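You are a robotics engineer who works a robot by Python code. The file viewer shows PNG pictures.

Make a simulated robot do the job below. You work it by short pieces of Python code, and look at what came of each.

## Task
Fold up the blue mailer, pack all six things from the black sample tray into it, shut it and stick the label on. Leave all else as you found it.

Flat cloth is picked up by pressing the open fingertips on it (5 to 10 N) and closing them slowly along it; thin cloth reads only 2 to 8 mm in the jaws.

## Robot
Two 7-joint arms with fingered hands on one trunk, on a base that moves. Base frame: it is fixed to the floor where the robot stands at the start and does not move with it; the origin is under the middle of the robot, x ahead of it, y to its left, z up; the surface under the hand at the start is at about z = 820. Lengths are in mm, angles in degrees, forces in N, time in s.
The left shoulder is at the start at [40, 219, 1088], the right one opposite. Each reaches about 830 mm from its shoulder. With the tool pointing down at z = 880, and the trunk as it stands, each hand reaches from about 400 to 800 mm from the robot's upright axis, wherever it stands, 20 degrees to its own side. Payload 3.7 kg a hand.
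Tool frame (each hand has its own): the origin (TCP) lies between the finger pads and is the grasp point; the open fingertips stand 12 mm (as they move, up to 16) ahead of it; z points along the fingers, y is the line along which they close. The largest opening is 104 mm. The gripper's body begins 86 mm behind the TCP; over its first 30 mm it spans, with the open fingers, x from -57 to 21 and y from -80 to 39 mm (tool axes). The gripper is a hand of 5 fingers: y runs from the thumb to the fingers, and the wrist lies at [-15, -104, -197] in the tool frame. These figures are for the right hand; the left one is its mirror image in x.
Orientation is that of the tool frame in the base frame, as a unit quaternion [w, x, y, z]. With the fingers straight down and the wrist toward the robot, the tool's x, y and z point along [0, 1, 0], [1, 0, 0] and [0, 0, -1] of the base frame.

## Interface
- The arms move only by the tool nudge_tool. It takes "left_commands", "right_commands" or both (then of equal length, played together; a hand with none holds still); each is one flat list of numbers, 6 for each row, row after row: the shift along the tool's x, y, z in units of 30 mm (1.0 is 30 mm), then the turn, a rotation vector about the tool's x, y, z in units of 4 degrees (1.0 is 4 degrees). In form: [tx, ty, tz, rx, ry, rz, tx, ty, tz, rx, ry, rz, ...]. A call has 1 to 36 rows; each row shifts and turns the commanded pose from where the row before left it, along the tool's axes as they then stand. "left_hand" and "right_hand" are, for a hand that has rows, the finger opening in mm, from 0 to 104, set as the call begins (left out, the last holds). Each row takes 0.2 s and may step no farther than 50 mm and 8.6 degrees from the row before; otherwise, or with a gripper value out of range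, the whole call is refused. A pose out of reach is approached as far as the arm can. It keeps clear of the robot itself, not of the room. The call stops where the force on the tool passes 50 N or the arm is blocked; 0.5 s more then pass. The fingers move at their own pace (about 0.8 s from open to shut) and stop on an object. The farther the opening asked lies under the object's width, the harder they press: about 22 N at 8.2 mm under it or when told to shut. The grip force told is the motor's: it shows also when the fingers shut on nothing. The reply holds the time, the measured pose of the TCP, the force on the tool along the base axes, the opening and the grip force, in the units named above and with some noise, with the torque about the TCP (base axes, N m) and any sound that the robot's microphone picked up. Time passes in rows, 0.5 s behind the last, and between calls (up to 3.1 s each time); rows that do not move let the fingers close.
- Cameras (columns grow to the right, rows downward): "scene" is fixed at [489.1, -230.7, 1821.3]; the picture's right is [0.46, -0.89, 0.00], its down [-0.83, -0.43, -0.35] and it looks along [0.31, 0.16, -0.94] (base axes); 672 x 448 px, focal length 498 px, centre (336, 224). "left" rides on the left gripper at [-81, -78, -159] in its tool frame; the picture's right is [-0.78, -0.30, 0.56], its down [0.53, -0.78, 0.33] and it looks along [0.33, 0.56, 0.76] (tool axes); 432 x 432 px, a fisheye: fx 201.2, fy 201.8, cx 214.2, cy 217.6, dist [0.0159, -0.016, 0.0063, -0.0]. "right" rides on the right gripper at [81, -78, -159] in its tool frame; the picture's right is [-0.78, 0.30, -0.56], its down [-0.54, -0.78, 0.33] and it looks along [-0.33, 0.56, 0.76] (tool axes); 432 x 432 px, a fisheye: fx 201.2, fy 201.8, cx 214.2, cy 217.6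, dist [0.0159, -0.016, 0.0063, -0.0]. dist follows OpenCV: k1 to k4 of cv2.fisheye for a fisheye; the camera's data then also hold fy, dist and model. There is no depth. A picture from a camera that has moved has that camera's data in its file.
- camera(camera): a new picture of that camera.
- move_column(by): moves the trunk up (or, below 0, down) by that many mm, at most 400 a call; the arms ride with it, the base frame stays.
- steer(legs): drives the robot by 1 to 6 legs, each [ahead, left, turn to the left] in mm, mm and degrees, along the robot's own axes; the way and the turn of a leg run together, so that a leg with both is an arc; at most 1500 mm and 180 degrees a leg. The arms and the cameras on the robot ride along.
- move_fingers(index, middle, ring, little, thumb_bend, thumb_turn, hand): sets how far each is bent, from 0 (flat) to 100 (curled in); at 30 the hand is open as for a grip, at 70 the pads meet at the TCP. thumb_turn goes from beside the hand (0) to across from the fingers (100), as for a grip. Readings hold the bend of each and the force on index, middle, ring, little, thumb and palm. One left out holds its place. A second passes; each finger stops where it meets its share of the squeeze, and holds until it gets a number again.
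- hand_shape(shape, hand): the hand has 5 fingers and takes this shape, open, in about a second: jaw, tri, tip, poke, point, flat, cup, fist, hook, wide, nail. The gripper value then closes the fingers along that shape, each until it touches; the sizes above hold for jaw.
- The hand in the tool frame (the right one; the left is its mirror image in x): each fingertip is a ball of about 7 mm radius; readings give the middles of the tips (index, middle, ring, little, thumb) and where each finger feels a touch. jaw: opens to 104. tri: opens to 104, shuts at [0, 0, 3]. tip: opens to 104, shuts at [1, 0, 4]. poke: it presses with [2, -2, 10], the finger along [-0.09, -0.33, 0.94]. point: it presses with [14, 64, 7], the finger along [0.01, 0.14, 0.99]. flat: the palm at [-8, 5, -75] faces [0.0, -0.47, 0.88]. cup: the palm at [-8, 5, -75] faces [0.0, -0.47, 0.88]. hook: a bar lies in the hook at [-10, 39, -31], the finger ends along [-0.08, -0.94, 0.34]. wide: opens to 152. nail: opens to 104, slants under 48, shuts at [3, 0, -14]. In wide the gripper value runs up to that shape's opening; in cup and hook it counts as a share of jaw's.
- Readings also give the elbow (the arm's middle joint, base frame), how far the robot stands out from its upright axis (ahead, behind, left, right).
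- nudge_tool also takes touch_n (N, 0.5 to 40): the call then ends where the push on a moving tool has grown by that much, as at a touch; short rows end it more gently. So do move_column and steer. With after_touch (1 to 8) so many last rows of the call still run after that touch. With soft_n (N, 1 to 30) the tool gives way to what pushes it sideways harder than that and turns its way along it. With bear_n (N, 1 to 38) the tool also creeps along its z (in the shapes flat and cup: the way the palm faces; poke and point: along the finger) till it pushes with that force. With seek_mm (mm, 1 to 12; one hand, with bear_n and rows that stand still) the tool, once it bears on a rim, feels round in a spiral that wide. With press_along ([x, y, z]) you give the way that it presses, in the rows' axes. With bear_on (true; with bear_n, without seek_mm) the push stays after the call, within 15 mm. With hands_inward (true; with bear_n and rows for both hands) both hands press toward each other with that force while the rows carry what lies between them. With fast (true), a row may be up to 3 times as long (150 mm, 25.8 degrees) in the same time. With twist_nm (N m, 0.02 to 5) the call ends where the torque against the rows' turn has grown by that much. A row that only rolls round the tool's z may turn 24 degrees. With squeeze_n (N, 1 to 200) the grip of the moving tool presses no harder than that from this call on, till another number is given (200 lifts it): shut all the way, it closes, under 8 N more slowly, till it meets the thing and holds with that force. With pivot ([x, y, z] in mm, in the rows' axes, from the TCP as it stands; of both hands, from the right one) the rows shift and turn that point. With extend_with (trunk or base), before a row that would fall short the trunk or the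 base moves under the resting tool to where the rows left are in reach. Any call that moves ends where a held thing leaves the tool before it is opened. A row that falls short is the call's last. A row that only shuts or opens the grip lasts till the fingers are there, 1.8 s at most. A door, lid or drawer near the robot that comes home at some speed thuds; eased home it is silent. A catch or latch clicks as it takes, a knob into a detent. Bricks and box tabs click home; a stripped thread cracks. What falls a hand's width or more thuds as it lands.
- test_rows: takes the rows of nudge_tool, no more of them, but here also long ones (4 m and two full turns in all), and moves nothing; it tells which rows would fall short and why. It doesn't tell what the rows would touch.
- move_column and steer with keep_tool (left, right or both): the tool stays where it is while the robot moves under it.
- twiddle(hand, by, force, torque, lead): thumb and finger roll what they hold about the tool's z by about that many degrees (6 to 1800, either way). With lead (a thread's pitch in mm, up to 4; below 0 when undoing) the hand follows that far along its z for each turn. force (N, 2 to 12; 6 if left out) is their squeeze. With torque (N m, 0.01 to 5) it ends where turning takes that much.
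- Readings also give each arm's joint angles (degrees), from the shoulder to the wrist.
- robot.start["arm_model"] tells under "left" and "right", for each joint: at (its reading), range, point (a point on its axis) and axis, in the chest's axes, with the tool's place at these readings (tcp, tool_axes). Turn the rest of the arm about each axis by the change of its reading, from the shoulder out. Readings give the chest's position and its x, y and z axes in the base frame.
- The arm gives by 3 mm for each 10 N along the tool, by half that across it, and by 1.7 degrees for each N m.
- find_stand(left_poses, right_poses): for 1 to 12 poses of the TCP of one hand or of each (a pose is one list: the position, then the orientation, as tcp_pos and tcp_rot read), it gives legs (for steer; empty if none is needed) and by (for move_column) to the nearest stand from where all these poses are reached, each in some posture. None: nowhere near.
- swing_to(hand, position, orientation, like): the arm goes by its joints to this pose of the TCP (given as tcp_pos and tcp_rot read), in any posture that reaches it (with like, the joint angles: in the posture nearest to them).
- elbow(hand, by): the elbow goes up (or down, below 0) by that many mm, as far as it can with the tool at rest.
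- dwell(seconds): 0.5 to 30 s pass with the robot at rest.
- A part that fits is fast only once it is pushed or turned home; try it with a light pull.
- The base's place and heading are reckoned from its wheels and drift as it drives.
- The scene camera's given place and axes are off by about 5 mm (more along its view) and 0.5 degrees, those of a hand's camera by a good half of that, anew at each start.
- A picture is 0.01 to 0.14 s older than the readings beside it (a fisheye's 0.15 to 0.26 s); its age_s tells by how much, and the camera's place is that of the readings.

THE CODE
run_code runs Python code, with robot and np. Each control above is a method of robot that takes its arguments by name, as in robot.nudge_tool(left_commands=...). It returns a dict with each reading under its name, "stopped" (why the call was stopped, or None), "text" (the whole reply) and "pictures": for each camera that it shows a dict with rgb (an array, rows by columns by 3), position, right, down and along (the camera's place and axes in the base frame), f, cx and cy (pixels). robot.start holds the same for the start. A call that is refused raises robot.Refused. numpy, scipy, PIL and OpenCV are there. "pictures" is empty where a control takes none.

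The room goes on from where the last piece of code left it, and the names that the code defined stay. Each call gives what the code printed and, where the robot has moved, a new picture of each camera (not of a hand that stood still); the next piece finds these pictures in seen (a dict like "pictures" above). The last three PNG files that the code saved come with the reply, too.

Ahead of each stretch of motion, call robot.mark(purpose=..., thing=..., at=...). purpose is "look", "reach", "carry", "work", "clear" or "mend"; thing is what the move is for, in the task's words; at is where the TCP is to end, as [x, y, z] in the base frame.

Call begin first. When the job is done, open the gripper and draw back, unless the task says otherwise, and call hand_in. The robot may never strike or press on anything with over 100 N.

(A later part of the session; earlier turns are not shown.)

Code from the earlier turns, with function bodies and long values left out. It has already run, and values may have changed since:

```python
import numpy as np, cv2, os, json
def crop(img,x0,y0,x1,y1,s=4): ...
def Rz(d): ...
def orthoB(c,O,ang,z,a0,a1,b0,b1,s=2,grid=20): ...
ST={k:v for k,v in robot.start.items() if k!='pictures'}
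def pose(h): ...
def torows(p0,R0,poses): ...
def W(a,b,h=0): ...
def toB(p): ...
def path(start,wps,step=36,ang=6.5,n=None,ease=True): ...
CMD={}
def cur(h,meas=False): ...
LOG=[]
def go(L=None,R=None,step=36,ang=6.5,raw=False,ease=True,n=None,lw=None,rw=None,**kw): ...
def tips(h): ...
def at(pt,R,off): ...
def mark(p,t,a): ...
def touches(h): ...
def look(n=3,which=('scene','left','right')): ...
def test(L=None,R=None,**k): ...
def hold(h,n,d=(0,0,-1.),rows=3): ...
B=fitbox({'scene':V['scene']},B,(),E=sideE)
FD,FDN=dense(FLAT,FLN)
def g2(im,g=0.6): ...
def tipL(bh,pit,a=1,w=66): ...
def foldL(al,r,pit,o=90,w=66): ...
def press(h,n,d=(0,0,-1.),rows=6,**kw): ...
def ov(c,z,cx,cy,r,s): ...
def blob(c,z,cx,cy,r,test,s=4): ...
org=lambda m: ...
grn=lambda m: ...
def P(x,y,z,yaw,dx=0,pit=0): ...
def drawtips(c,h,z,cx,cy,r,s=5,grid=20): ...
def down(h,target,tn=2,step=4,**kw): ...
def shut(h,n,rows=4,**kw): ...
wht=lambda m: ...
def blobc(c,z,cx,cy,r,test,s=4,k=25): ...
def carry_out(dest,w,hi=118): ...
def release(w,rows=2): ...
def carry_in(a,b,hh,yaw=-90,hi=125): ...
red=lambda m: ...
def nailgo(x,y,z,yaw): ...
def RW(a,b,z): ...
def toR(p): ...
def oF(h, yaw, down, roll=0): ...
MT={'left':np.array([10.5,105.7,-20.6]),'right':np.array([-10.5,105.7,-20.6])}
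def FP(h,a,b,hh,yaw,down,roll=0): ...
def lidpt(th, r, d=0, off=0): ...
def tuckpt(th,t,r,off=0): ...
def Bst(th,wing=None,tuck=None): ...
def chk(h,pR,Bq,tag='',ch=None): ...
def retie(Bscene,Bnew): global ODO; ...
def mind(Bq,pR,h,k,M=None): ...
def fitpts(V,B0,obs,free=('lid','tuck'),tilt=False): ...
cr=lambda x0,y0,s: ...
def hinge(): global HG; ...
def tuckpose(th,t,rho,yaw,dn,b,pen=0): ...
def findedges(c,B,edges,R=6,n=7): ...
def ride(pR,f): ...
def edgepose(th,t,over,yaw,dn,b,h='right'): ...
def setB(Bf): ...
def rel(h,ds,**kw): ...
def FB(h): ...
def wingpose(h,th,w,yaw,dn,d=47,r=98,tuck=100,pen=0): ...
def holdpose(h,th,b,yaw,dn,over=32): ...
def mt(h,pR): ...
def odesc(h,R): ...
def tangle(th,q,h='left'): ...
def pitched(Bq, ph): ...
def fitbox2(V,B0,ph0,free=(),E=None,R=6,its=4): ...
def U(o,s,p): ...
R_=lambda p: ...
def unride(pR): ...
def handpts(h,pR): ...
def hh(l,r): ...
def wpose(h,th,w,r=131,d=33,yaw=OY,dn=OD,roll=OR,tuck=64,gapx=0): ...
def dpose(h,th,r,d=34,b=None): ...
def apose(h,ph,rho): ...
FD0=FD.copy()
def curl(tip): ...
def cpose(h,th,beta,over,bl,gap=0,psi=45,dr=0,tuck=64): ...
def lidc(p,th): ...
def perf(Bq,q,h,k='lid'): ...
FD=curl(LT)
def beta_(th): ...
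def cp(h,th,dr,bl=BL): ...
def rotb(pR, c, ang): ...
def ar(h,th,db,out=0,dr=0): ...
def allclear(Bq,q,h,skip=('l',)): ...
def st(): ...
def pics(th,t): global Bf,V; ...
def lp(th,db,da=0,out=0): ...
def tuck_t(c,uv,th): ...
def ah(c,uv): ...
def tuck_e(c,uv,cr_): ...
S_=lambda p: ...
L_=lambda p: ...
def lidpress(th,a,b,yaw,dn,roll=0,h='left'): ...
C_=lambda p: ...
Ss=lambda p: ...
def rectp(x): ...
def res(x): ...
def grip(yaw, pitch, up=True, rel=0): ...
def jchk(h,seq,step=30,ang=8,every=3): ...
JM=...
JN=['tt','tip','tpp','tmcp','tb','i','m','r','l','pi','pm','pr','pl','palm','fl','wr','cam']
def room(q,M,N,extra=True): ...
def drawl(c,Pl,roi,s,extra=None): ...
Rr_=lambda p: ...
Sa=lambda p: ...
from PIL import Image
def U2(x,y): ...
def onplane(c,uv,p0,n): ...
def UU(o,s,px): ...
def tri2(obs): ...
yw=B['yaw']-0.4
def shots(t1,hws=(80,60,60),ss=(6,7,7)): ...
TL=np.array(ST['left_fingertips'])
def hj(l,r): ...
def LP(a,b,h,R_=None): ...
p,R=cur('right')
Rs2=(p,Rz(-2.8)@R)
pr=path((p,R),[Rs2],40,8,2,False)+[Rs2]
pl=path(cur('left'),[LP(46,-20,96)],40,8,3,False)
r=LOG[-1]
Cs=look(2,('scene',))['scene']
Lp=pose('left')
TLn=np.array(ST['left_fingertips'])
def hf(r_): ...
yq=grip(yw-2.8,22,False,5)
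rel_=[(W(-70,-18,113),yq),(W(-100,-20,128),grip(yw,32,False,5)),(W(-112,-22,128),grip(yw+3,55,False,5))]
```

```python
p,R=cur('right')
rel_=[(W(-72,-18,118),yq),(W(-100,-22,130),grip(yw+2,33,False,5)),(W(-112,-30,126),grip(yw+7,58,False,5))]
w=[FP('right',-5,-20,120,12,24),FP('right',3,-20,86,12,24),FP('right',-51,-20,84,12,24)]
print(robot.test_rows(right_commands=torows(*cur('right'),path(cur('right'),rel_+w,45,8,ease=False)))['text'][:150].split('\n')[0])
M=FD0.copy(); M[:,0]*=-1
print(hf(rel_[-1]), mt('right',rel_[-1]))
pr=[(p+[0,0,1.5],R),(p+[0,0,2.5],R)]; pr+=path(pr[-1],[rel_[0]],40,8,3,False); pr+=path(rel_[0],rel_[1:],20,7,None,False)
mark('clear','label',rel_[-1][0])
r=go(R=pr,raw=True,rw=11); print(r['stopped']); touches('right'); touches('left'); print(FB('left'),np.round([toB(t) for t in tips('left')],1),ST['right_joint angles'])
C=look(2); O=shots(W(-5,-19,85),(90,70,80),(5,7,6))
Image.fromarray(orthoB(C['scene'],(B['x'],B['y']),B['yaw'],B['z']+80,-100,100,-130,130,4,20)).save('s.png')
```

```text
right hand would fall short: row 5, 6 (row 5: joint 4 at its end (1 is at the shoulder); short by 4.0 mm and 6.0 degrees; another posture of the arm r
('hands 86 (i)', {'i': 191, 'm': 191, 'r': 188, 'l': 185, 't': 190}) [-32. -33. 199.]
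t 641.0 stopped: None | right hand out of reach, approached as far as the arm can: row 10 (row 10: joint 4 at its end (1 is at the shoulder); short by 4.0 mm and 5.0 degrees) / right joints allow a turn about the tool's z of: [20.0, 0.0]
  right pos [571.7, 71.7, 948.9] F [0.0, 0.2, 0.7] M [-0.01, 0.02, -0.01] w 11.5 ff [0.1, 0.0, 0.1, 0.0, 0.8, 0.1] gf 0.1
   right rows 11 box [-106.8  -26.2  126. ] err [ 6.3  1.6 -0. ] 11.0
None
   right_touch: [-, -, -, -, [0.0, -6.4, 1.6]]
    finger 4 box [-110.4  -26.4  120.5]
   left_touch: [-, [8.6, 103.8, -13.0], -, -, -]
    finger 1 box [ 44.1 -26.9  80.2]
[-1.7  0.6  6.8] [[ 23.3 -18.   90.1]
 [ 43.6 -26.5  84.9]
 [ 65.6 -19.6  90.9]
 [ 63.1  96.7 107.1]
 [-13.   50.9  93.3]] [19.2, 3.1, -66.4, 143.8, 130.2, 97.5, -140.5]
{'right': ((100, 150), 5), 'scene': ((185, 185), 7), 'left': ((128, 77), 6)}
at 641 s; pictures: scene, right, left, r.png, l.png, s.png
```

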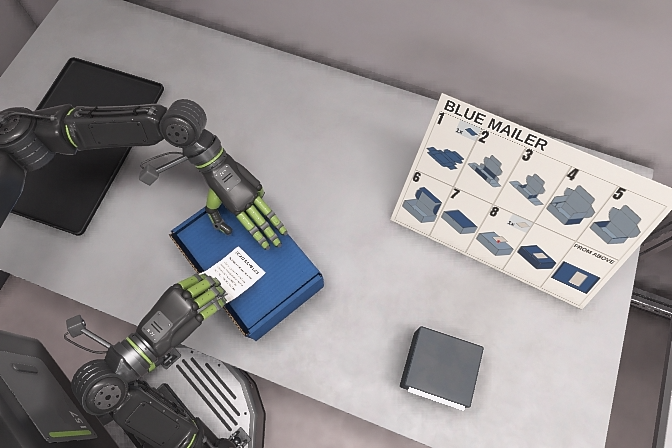

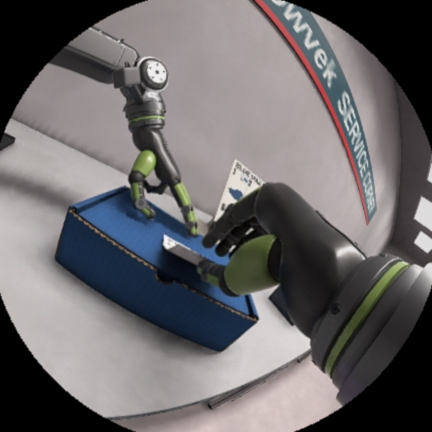

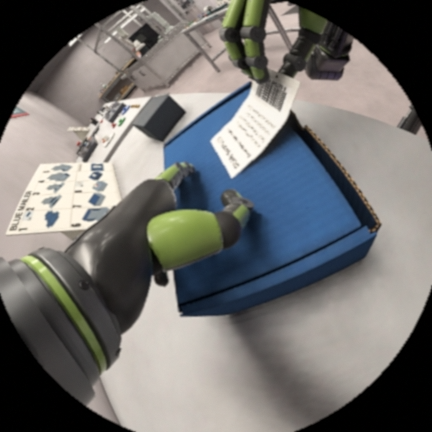

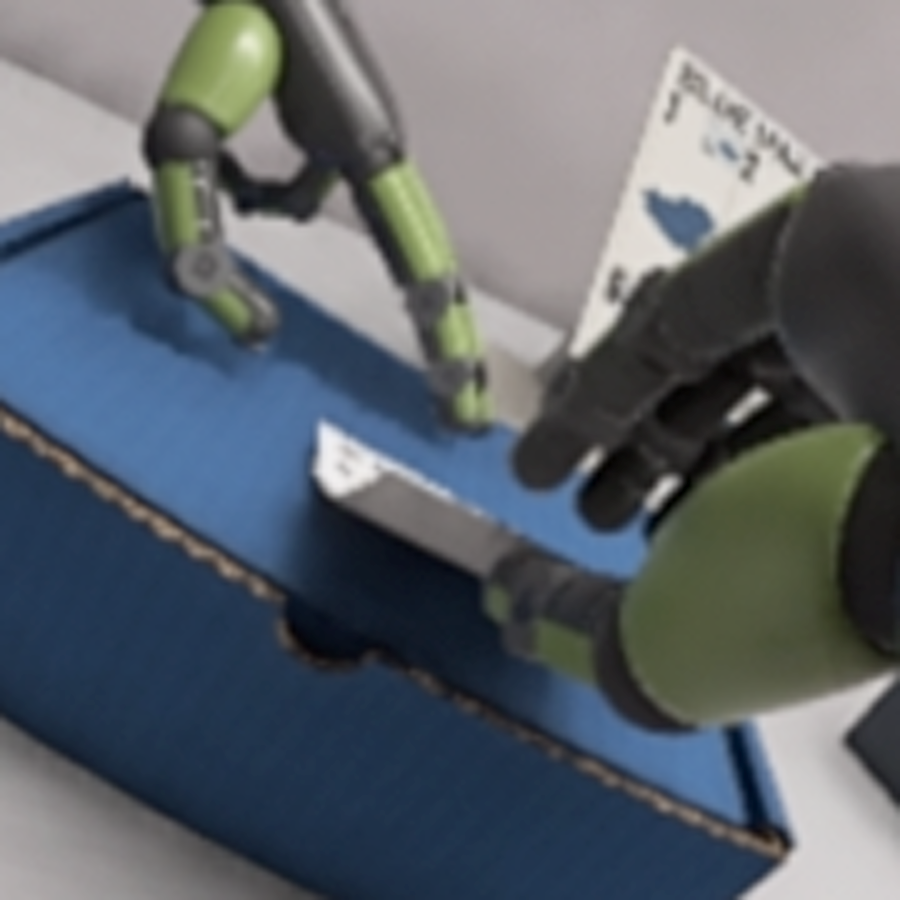

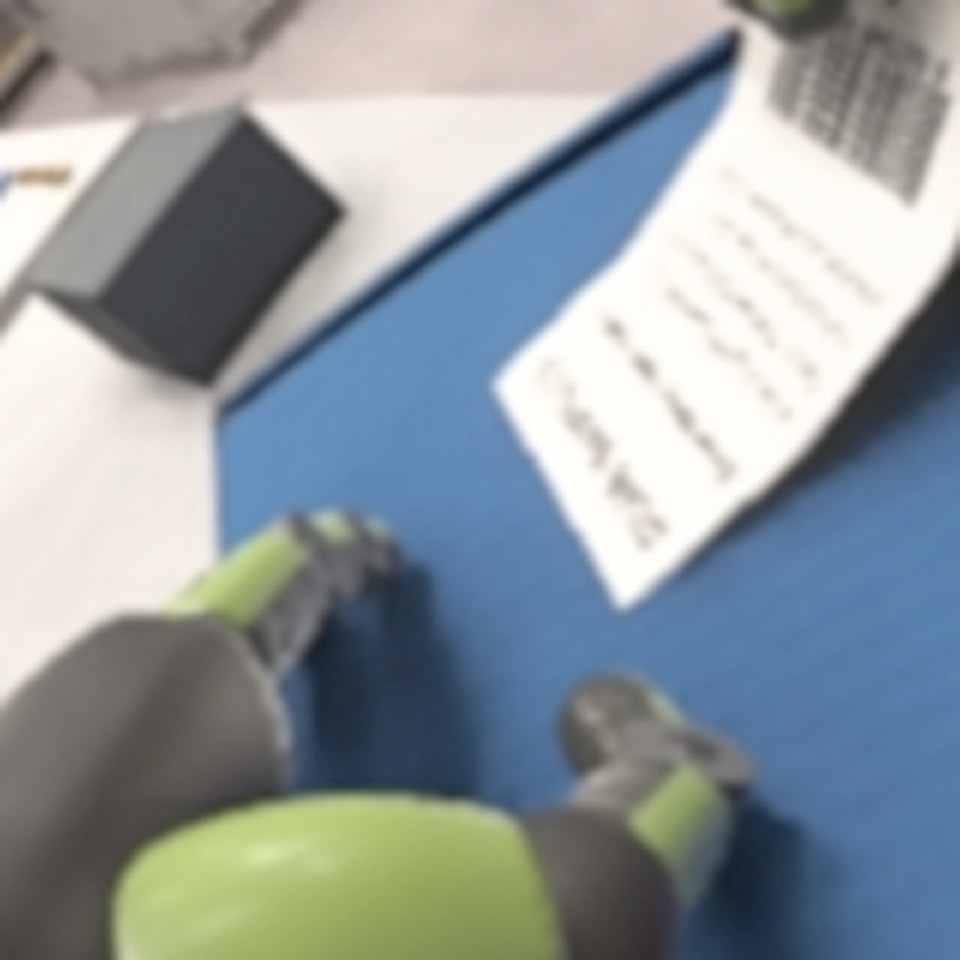

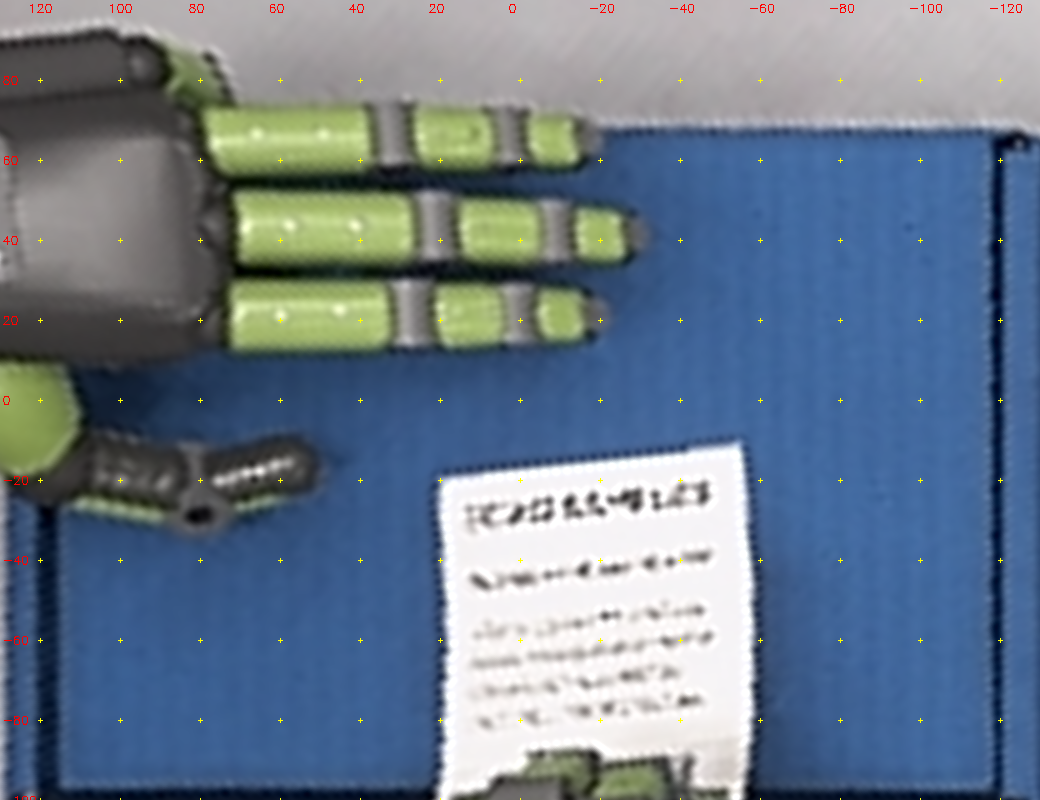

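```python
print(r['text'][:300]); print([l for l in r['text'].split('\n') if not any(l.startswith(k) for k in ('left_','right_','chest','robot x','stands','trunk','clock'))])
print(ST['right_fingertips'],ST['right_bend'],ST['left_bend'])
p,R=pose('right'); print('pitch',np.degrees(np.arcsin(-R[2,2])),np.round(Rz(-B['yaw'])@R,2))
C=look(6)
Image.fromarray(g2(crop(C['right']['rgb'],150,215,240,295,11),.8)).save('r.png')
Image.fromarray(g2(crop(C['left']['rgb'],200,40,330,190,7),.8)).save('l.png')
Image.fromarray(g2(crop(C['scene']['rgb'],160,195,335,345,6),.8)).save('s.png')
```

```text
clock: 641.0
left_tcp_pos: [733.2, 115.6, 885.3]
left_tcp_rot: [0.023, 0.989, -0.148, -0.004]
left_wrist_force: [-1.3, 1.2, 6.8]
left_still pressing with: 7
left_moment: [-0.65, 0.13, -0.1]
left_grip_width: 64.2
left_finger_force: 3.0
left_shape: fingers
left_bend: [2.0, 1.0, 0.0, 88.0, 86.0, 35.0]

['right hand out of reach, approached as far as the arm can: row 10 (row 10: joint 4 at its end (1 is at the shoulder); short by 4.0 mm and 5.0 degrees)', "right joints allow a turn about the tool's z of: [20.0, 0.0]"]
[[5.4, 12.7, 3.1], [-11.4, 12.8, 2.8], [-26.9, 12.5, -0.2], [-42.5, 15.3, -12.1], [0.0, -13.1, 2.8]] [65.0, 66.0, 66.0, 66.0, 65.0, 100.0] [2.0, 1.0, 0.0, 88.0, 86.0, 35.0]
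pitch 47.04615993871321 [[-0.14  0.73  0.67]
 [ 0.99  0.06  0.13]
 [ 0.06  0.68 -0.73]]
at 641 s; pictures: r.png, l.png, s.png
```

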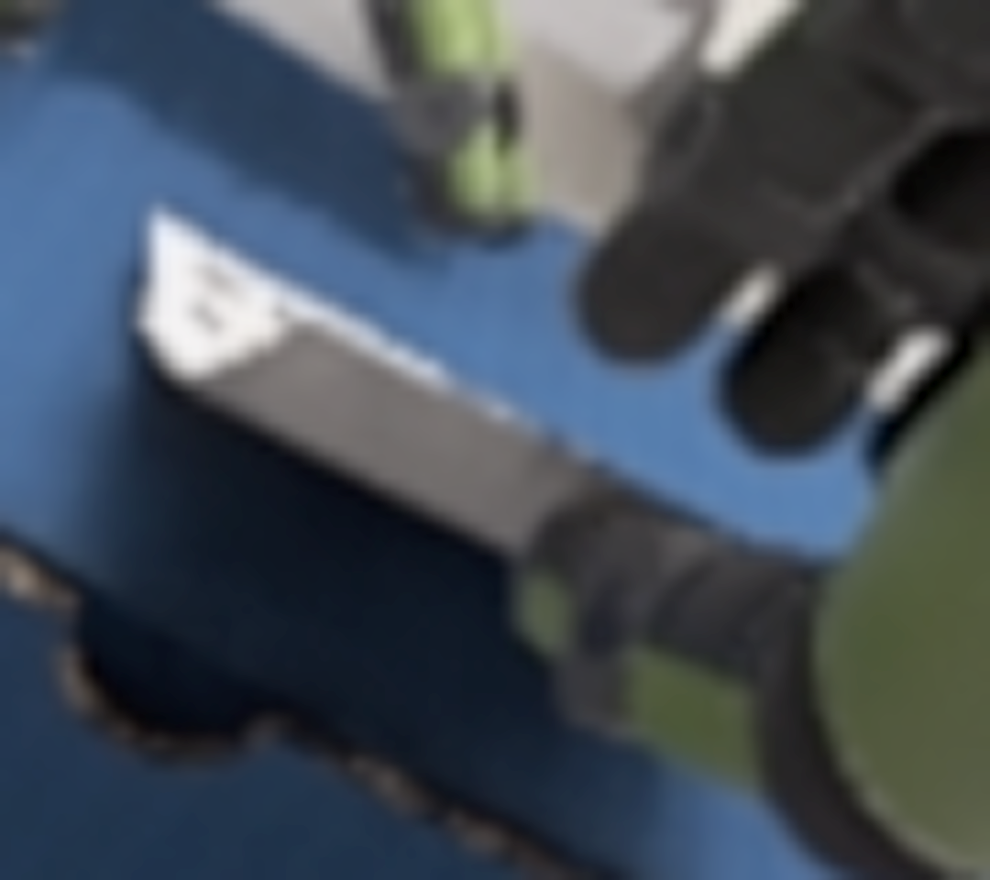

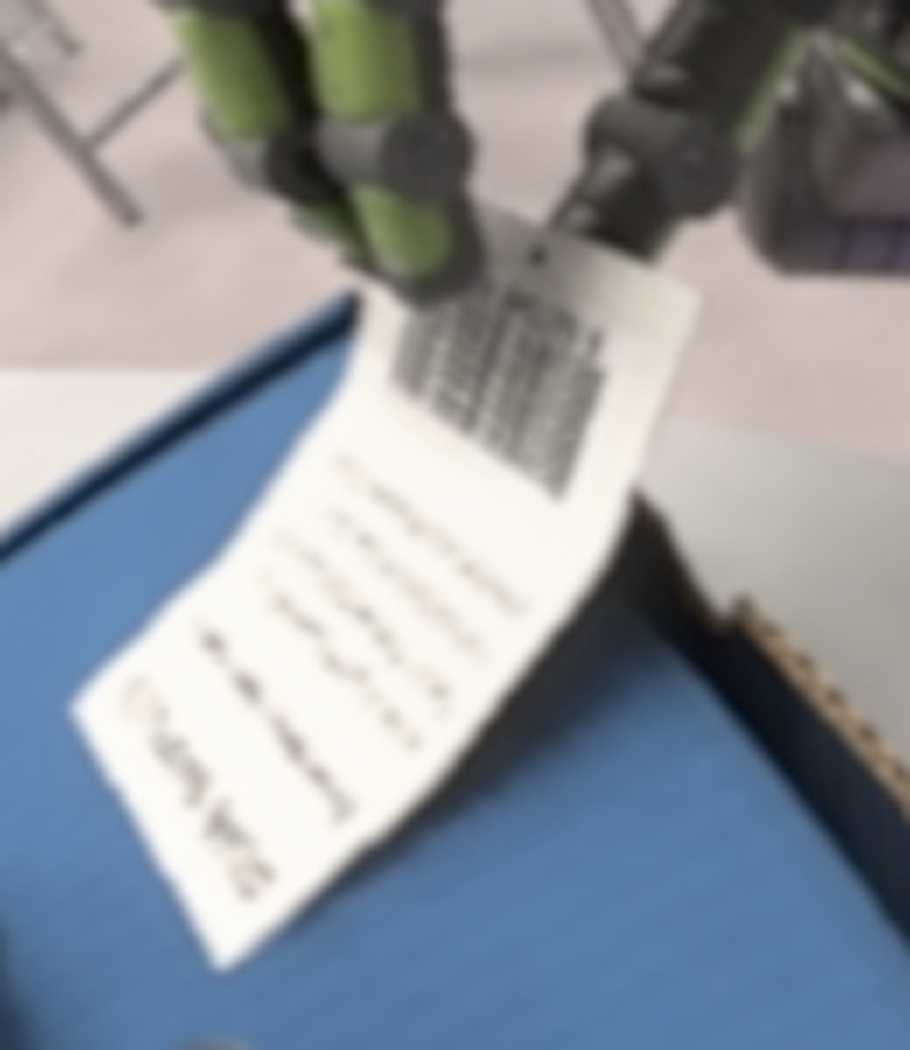

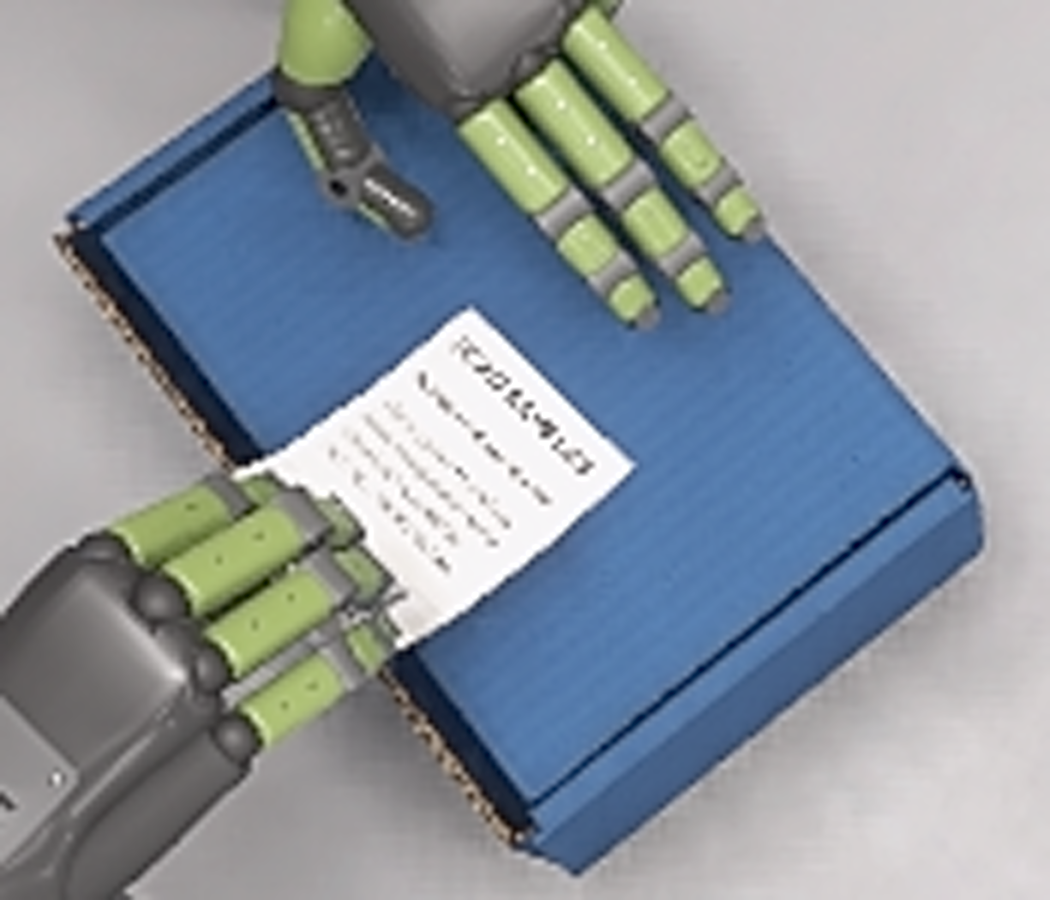

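```python
B_old=dict(B)
oR=((150,215),11); oL=((200,40),7); oS=((160,195),6)
P={}
for nm,pr_,pl_ in [('NL',(295,318),(700,293)),('K1L',(185,385),(610,565)),('K2L',(138,322),(425,795)),('FL',(157,205),(220,970))]:
    x,e=tri2([(C['right'],UU(*oR,pr_)),(C['left'],UU(*oL,pl_))]); P[nm]=x; print(nm,np.round(toB(x),1),e,'tool',np.round(R.T@(x-p),1))
for nm,ps,pl_ in [('FL',(471,305),(220,970)),('FR',(637,465),(72,708))]:
    x,e=tri2([(C['scene'],UU(*oS,ps)),(C['left'],UU(*oL,pl_))]); print(nm,np.round(toB(x),1),e)
ks=list(P); print([round(np.linalg.norm(P[a]-P[b]),1) for a,b in zip(ks,ks[1:])],[round(np.degrees(np.arcsin((P[a]-P[b])[2]/np.linalg.norm(P[a]-P[b])))) for a,b in zip(ks,ks[1:])])
Image.fromarray(orthoB(C['scene'],(B['x'],B['y']),B['yaw'],B['z']+80,-140,100,-150,150,3.5,20)).save('s.png')
```

```text
NL [-119.9    8.6  120.5] [1.0, 1.0] tool [ 35.9 -11.1  -0.1]
K1L [-92.5  11.5  95.2] [0.5, 0.5] tool [33.6 -8.1 37.1]
K2L [-55.3  16.   80.8] [0.3, 0.3] tool [32.2  9.6 73.1]
FL [-18.1  20.3  78.1] [0.1, 0.1] tool [ 31.1  35.3 100.5]
FL [-18.7  20.9  78.6] [0.4, 0.4]
FR [-10.2 -54.9  78.1] [0.0, 0.0]
[np.float64(37.4), np.float64(40.2), np.float64(37.5)] [43, 21, 4]
at 641 s; pictures: s.png
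```

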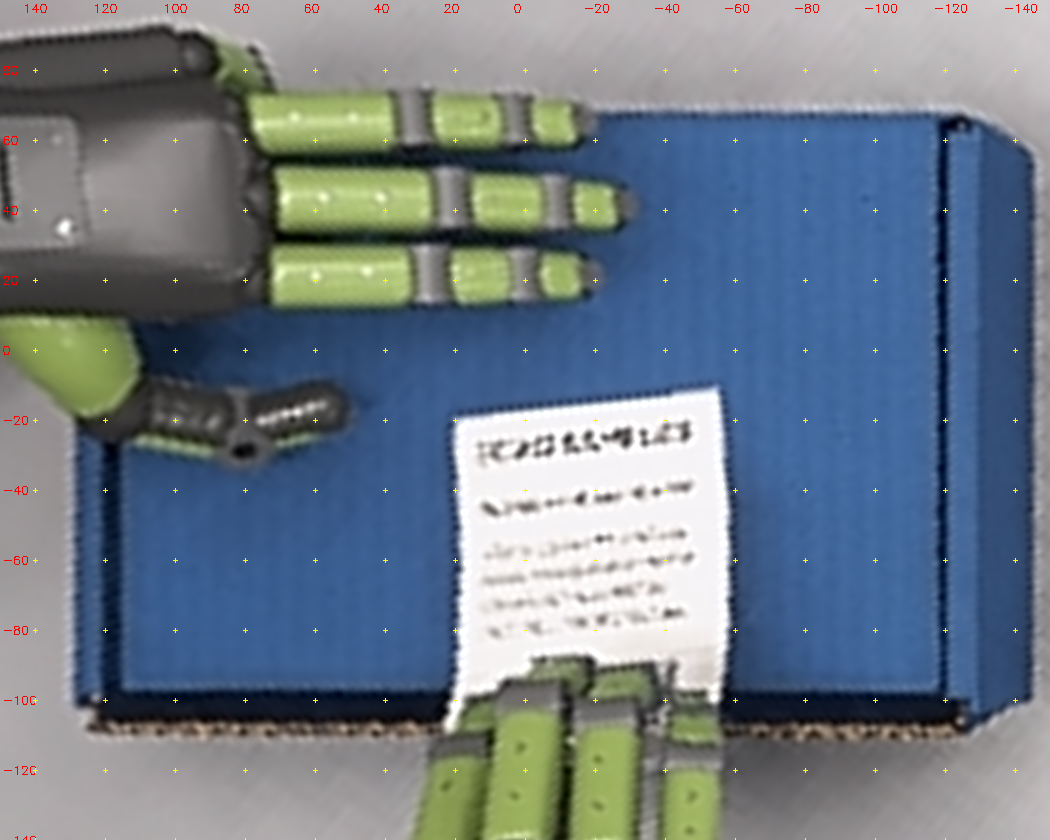

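```python
FLw=tri2([(C['scene'],UU(*oS,(471,305))),(C['left'],UU(*oL,(220,970)))])[0]; FRw=tri2([(C['scene'],UU(*oS,(637,465))),(C['left'],UU(*oL,(72,708)))])[0]
n0=W(-18.3,-1.7,0); B['x'],B['y']=float(n0[0]),float(n0[1]); print(B['x'],B['y'])
p,R=pose('right'); cT=np.array([0,-6.2,2.6])
u=R.T@(FLw-FRw); u/=np.linalg.norm(u); print('u',np.round(u,3),'far centre',np.round(toB((FLw+FRw)/2),1),'c',np.round(toB(p+R@cT),1))
zt=np.array([0,0,1.]); zt-=u*(u@zt); zt/=np.linalg.norm(zt); Lt=np.c_[u,np.cross(zt,u),zt]   # label frame in tool
off=(toB((FLw+FRw)/2)-toB(p+R@cT))@(Rz(-B['yaw'])@R@u); print('lateral off',off)
def RP(a,bc,h,pit,yaw=0.3):
    Rr=grip(B['yaw']+yaw,pit,False,0)@Lt.T
    return at(W(a,bc-off,h),Rr,cT)
fin=RP(-47,-19,107,29)
JO=JM.copy()
for i,n in enumerate(JN):
    JO[i,1]+={'tt':9,'tip':6,'tpp':4,'tmcp':3}.get(n,0)
print(np.round(toB(fin[0]),1),room(fin,JO,JN))
mid=path((p,R),[fin],40,8,3,False)
for q in mid: print(np.round(toB(q[0]+q[1]@cT),1),room(q,JO,JN))
print(test(R=mid)['text'][:60])
CMD.pop('left',None); CMD.pop('right',None)
```

```text
662.8957042526207 61.27908810674765
u [ 1.   -0.01  0.05] far centre [  3.9 -15.3  78.4] c [-91.3 -24.5 119.9]
lateral off -1.8278855538391647
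[-46.3 -17.4 113.7] box:tt11
[-76.5 -22.1 115.5] box:tt21
[-61.8 -19.6 111.2] box:tt16
[-47.  -17.2 107. ] box:tt11
6 rows: every row is in reach
every row is in reach
right fingertips at the last pose, as
at 641 s; pictures: scene
```

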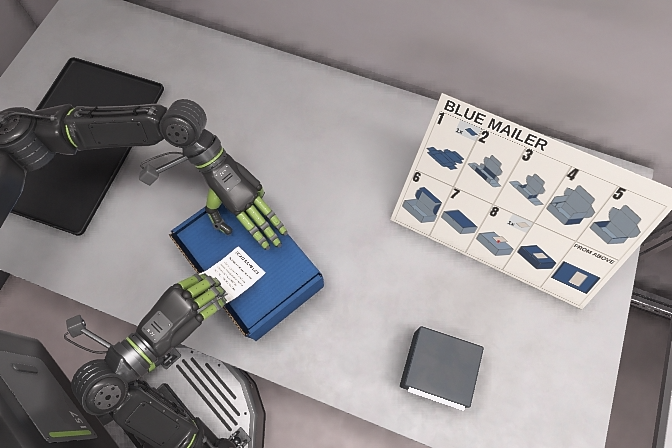

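```python
mark('mend','label',fin[0])
pl0=pose('left')
l1=(pl0[0]+[0,0,10],pl0[1]); l2=(pl0[0]+[0,0,22],pl0[1]); l3=LP(50,-22,112)
pl=path(pl0,[l1],40,8,2,False)+path(l1,[l2],40,8,1,False)+path(l2,[l3],40,8,3,False)
pr=[(p,R)]*2+path((p,R),[mid[0]],40,8,4,False)
r=go(L=pl,R=pr,raw=True); touches('right'); touches('left'); print(np.round([toB(t) for t in tips('left')],1),ST['right_joint angles'])
p,R=pose('right'); print('c',np.round(toB(p+R@cT),1),np.round(Rz(-B['yaw'])@R@Lt,2).tolist())
C=look(3)
Image.fromarray(g2(crop(C['right']['rgb'],135,205,245,305,9),.8)).save('r.png')
Image.fromarray(g2(crop(C['left']['rgb'],170,50,330,220,6),.8)).save('l.png')
Image.fromarray(orthoB(C['scene'],(B['x'],B['y']),B['yaw'],B['z']+80,-120,110,-150,150,3.5,20)).save('s.png')
```

```text
t 642.7 stopped: None | left joints allow a turn about the tool's z of: [130.0, -220.0] / right joints allow a turn about the tool's z of: [30.0, -10.0]
  left pos [720.6, 120.6, 915.6] F [-0.6, -1.2, 1.2] M [0.0, 0.01, -0.02] w 64.2 ff [0.0, 0.0, 0.0, 0.0, 0.0, 0.0] gf 0.1
  right pos [586.7, 71.3, 946.5] F [-0.5, 0.1, -0.5] M [0.0, -0.02, 0.01] w 11.8 ff [0.1, 0.0, 0.1, 0.0, 0.9, 0.1] gf 0.0
   left rows 6 box [31.3 76.6 92.7] err [ 0.2  1.6 -4.7] 1.4
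   right rows 6 box [-74.4 -19.3 123.6] err [1.1 2.7 1.7] 0.5
   right_touch: [-, -, -, -, [-0.5, -6.8, 2.0]]
    finger 4 box [-77.3 -19.7 117.1]
[[ 28.7 -17.5 116.6]
 [ 50.7 -20.8 105.2]
 [ 71.  -19.  117. ]
 [ 68.3  96.6 137.9]
 [ -7.8  51.1 123. ]] [19.1, 6.4, -68.5, 139.8, 124.6, 91.5, -133.8]
c [-76.6 -19.2 117.2] [[-0.08, 0.66, 0.75], [1.0, 0.05, 0.07], [0.01, 0.75, -0.66]]
at 643 s; pictures: scene, right, left, r.png, l.png, s.png
```

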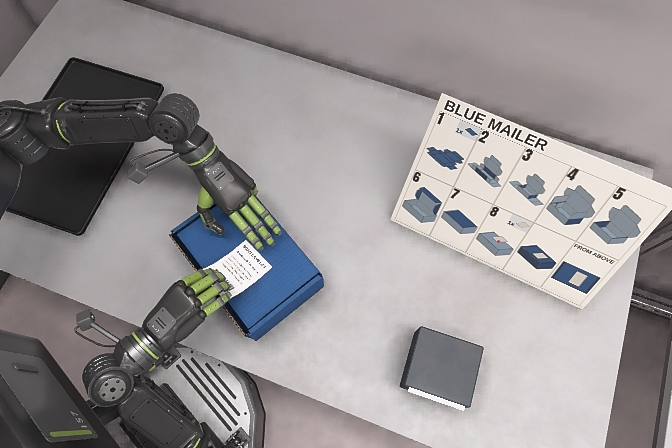

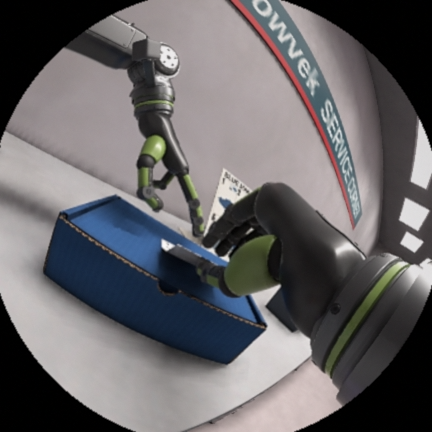

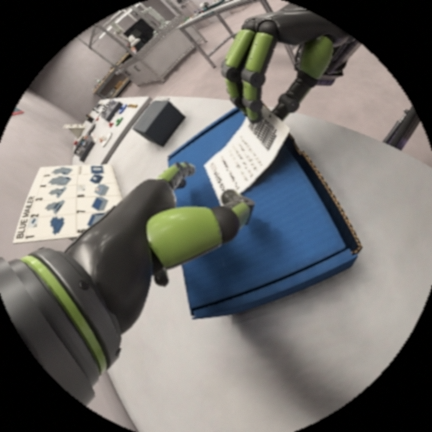

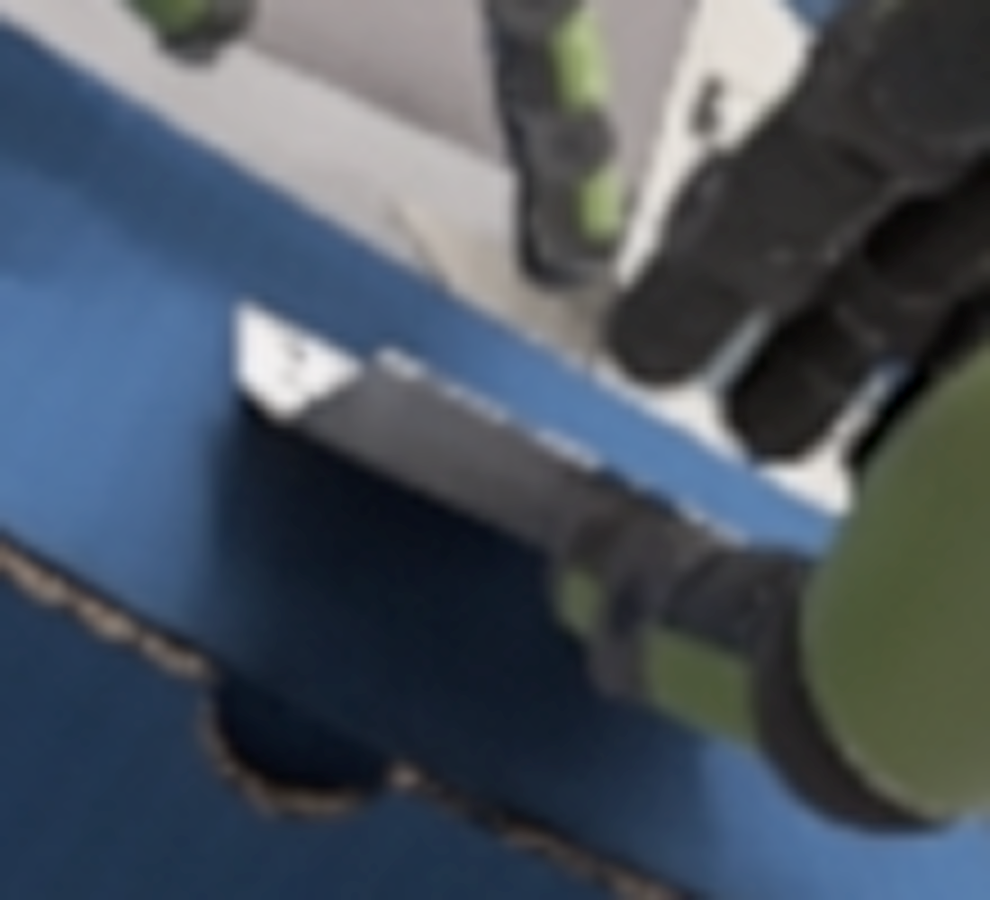

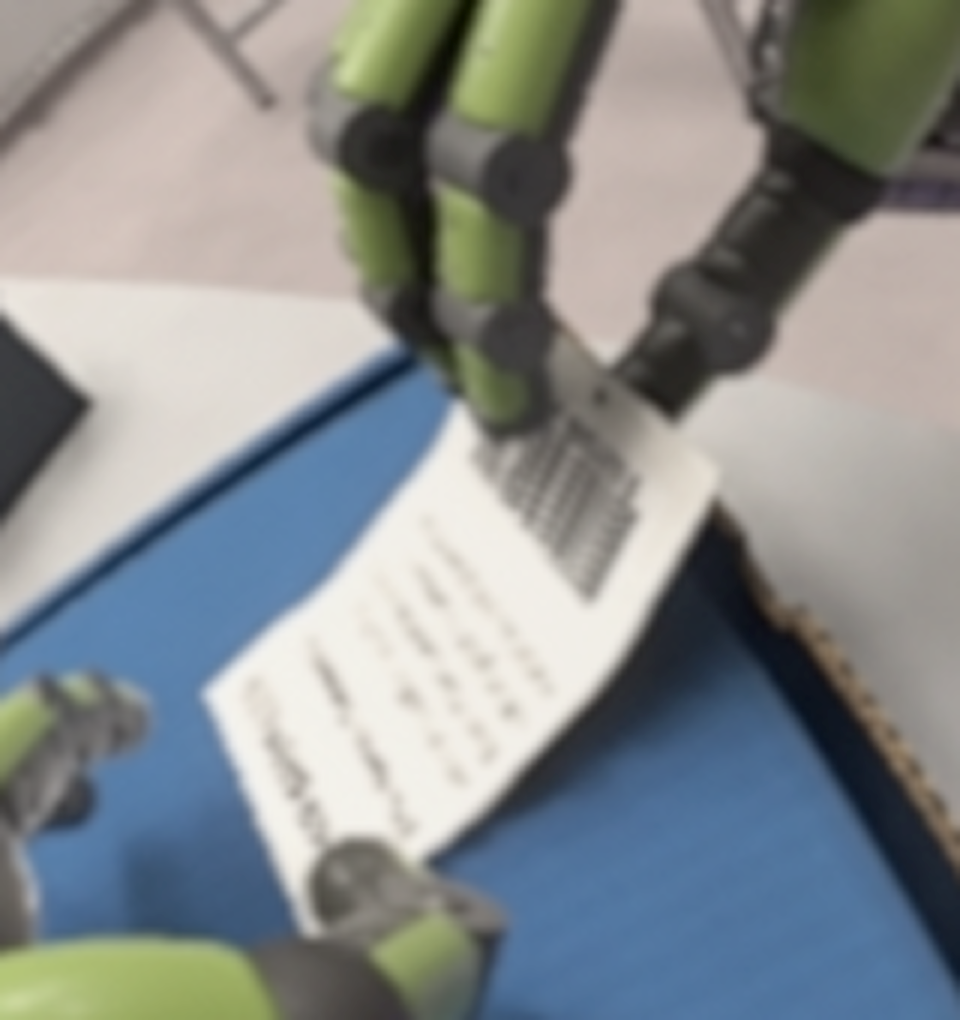

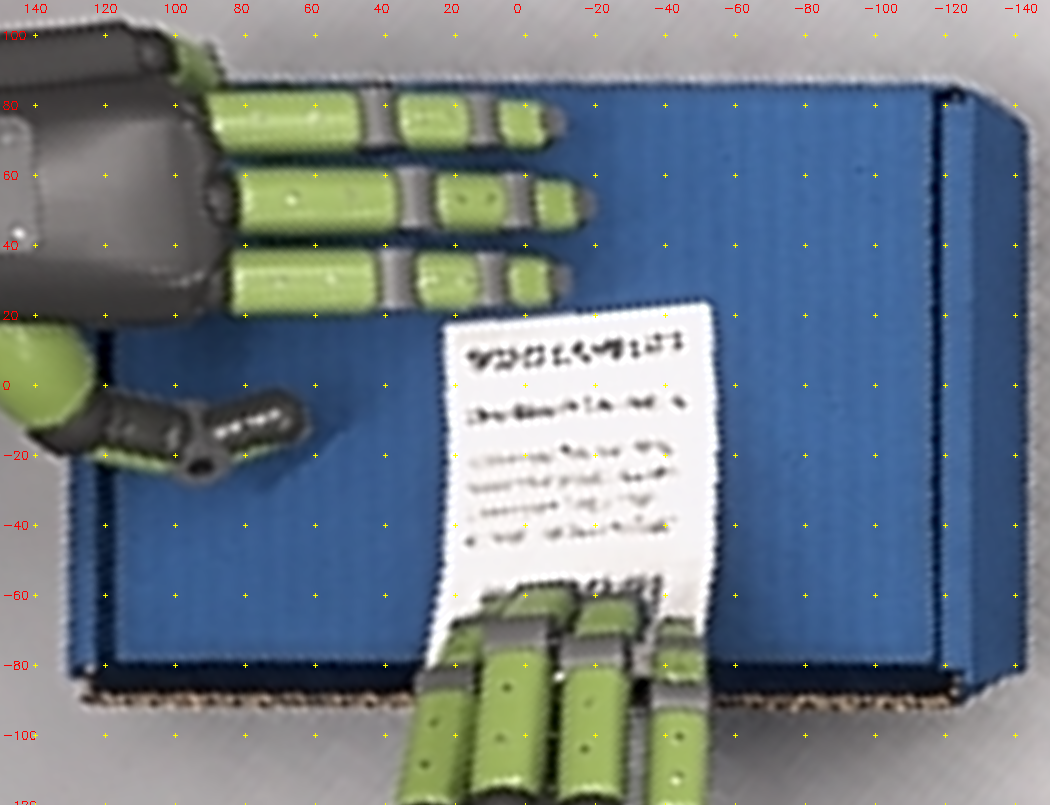

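```python
Rl=oF('left',-87,46,0)
fin=RP(-47.5,-20,106,29)
lh=LP(34,-16,103)
print(hj(lh,fin),np.round([toB(lh[0]+lh[1]@t) for t in TL]).astype(int).tolist())
r=go(L=[lh],R=[fin],n=7); touches('right'); touches('left'); print(np.round([toB(t) for t in tips('left')],1),ST['right_joint angles'])
p,R=pose('right'); print('c',np.round(toB(p+R@cT),1),np.round(Rz(-B['yaw'])@R@Lt,2).tolist())
def pics():
    global C
    C=look(3)
    Image.fromarray(g2(crop(C['right']['rgb'],135,205,245,305,9),.8)).save('r.png')
    Image.fromarray(g2(crop(C['left']['rgb'],150,70,320,240,6),.8)).save('l.png')
    Image.fromarray(orthoB(C['scene'],(B['x'],B['y']),B['yaw'],B['z']+80,-120,110,-150,150,3.5,20)).save('s.png')
pics()
```

```text
t-i22 [[13, -13, 115], [34, -16, 103], [55, -16, 115], [57, 97, 145], [-21, 56, 127]]
t 644.7 stopped: None | left joints allow a turn about the tool's z of: [130.0, -220.0] / right joints allow a turn about the tool's z of: [40.0, -60.0]
  left pos [712.8, 131.2, 918.8] F [-0.3, -0.4, 0.2] M [0.05, -0.02, -0.02] w 64.2 ff [0.0, 0.0, 0.0, 0.0, 0.1, 0.0] gf 0.1
  right pos [612.8, 61.5, 935.9] F [1.0, -0.3, 0.0] M [0.01, 0.01, -0.01] w 12.1 ff [0.1, 0.0, 0.0, 0.0, 0.9, 0.0] gf 0.0
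   left rows 7 box [20.1 83.5 95.9] err [ 1.3  0.4 -2.8] 1.4
   right rows 7 box [-46.5 -18.6 113. ] err [ 0.2 -0.2  0.3] 0.3
   right_touch: [-, -, -, -, [-0.3, -7.1, 1.3]]
    finger 4 box [-48.8 -18.7 106.1]
[[ 14.8 -12.4 110. ]
 [ 36.7 -15.1  98.2]
 [ 57.1 -15.1 109.9]
 [ 57.8  97.7 142.6]
 [-19.6  56.2 123.7]] [20.5, 10.9, -72.1, 129.5, 111.2, 84.4, -119.7]
c [-47.3 -18.3 106.3] [[-0.01, 0.48, 0.88], [1.0, 0.0, 0.01], [0.0, 0.88, -0.48]]
at 645 s; pictures: scene, right, left, r.png, l.png, s.png
```

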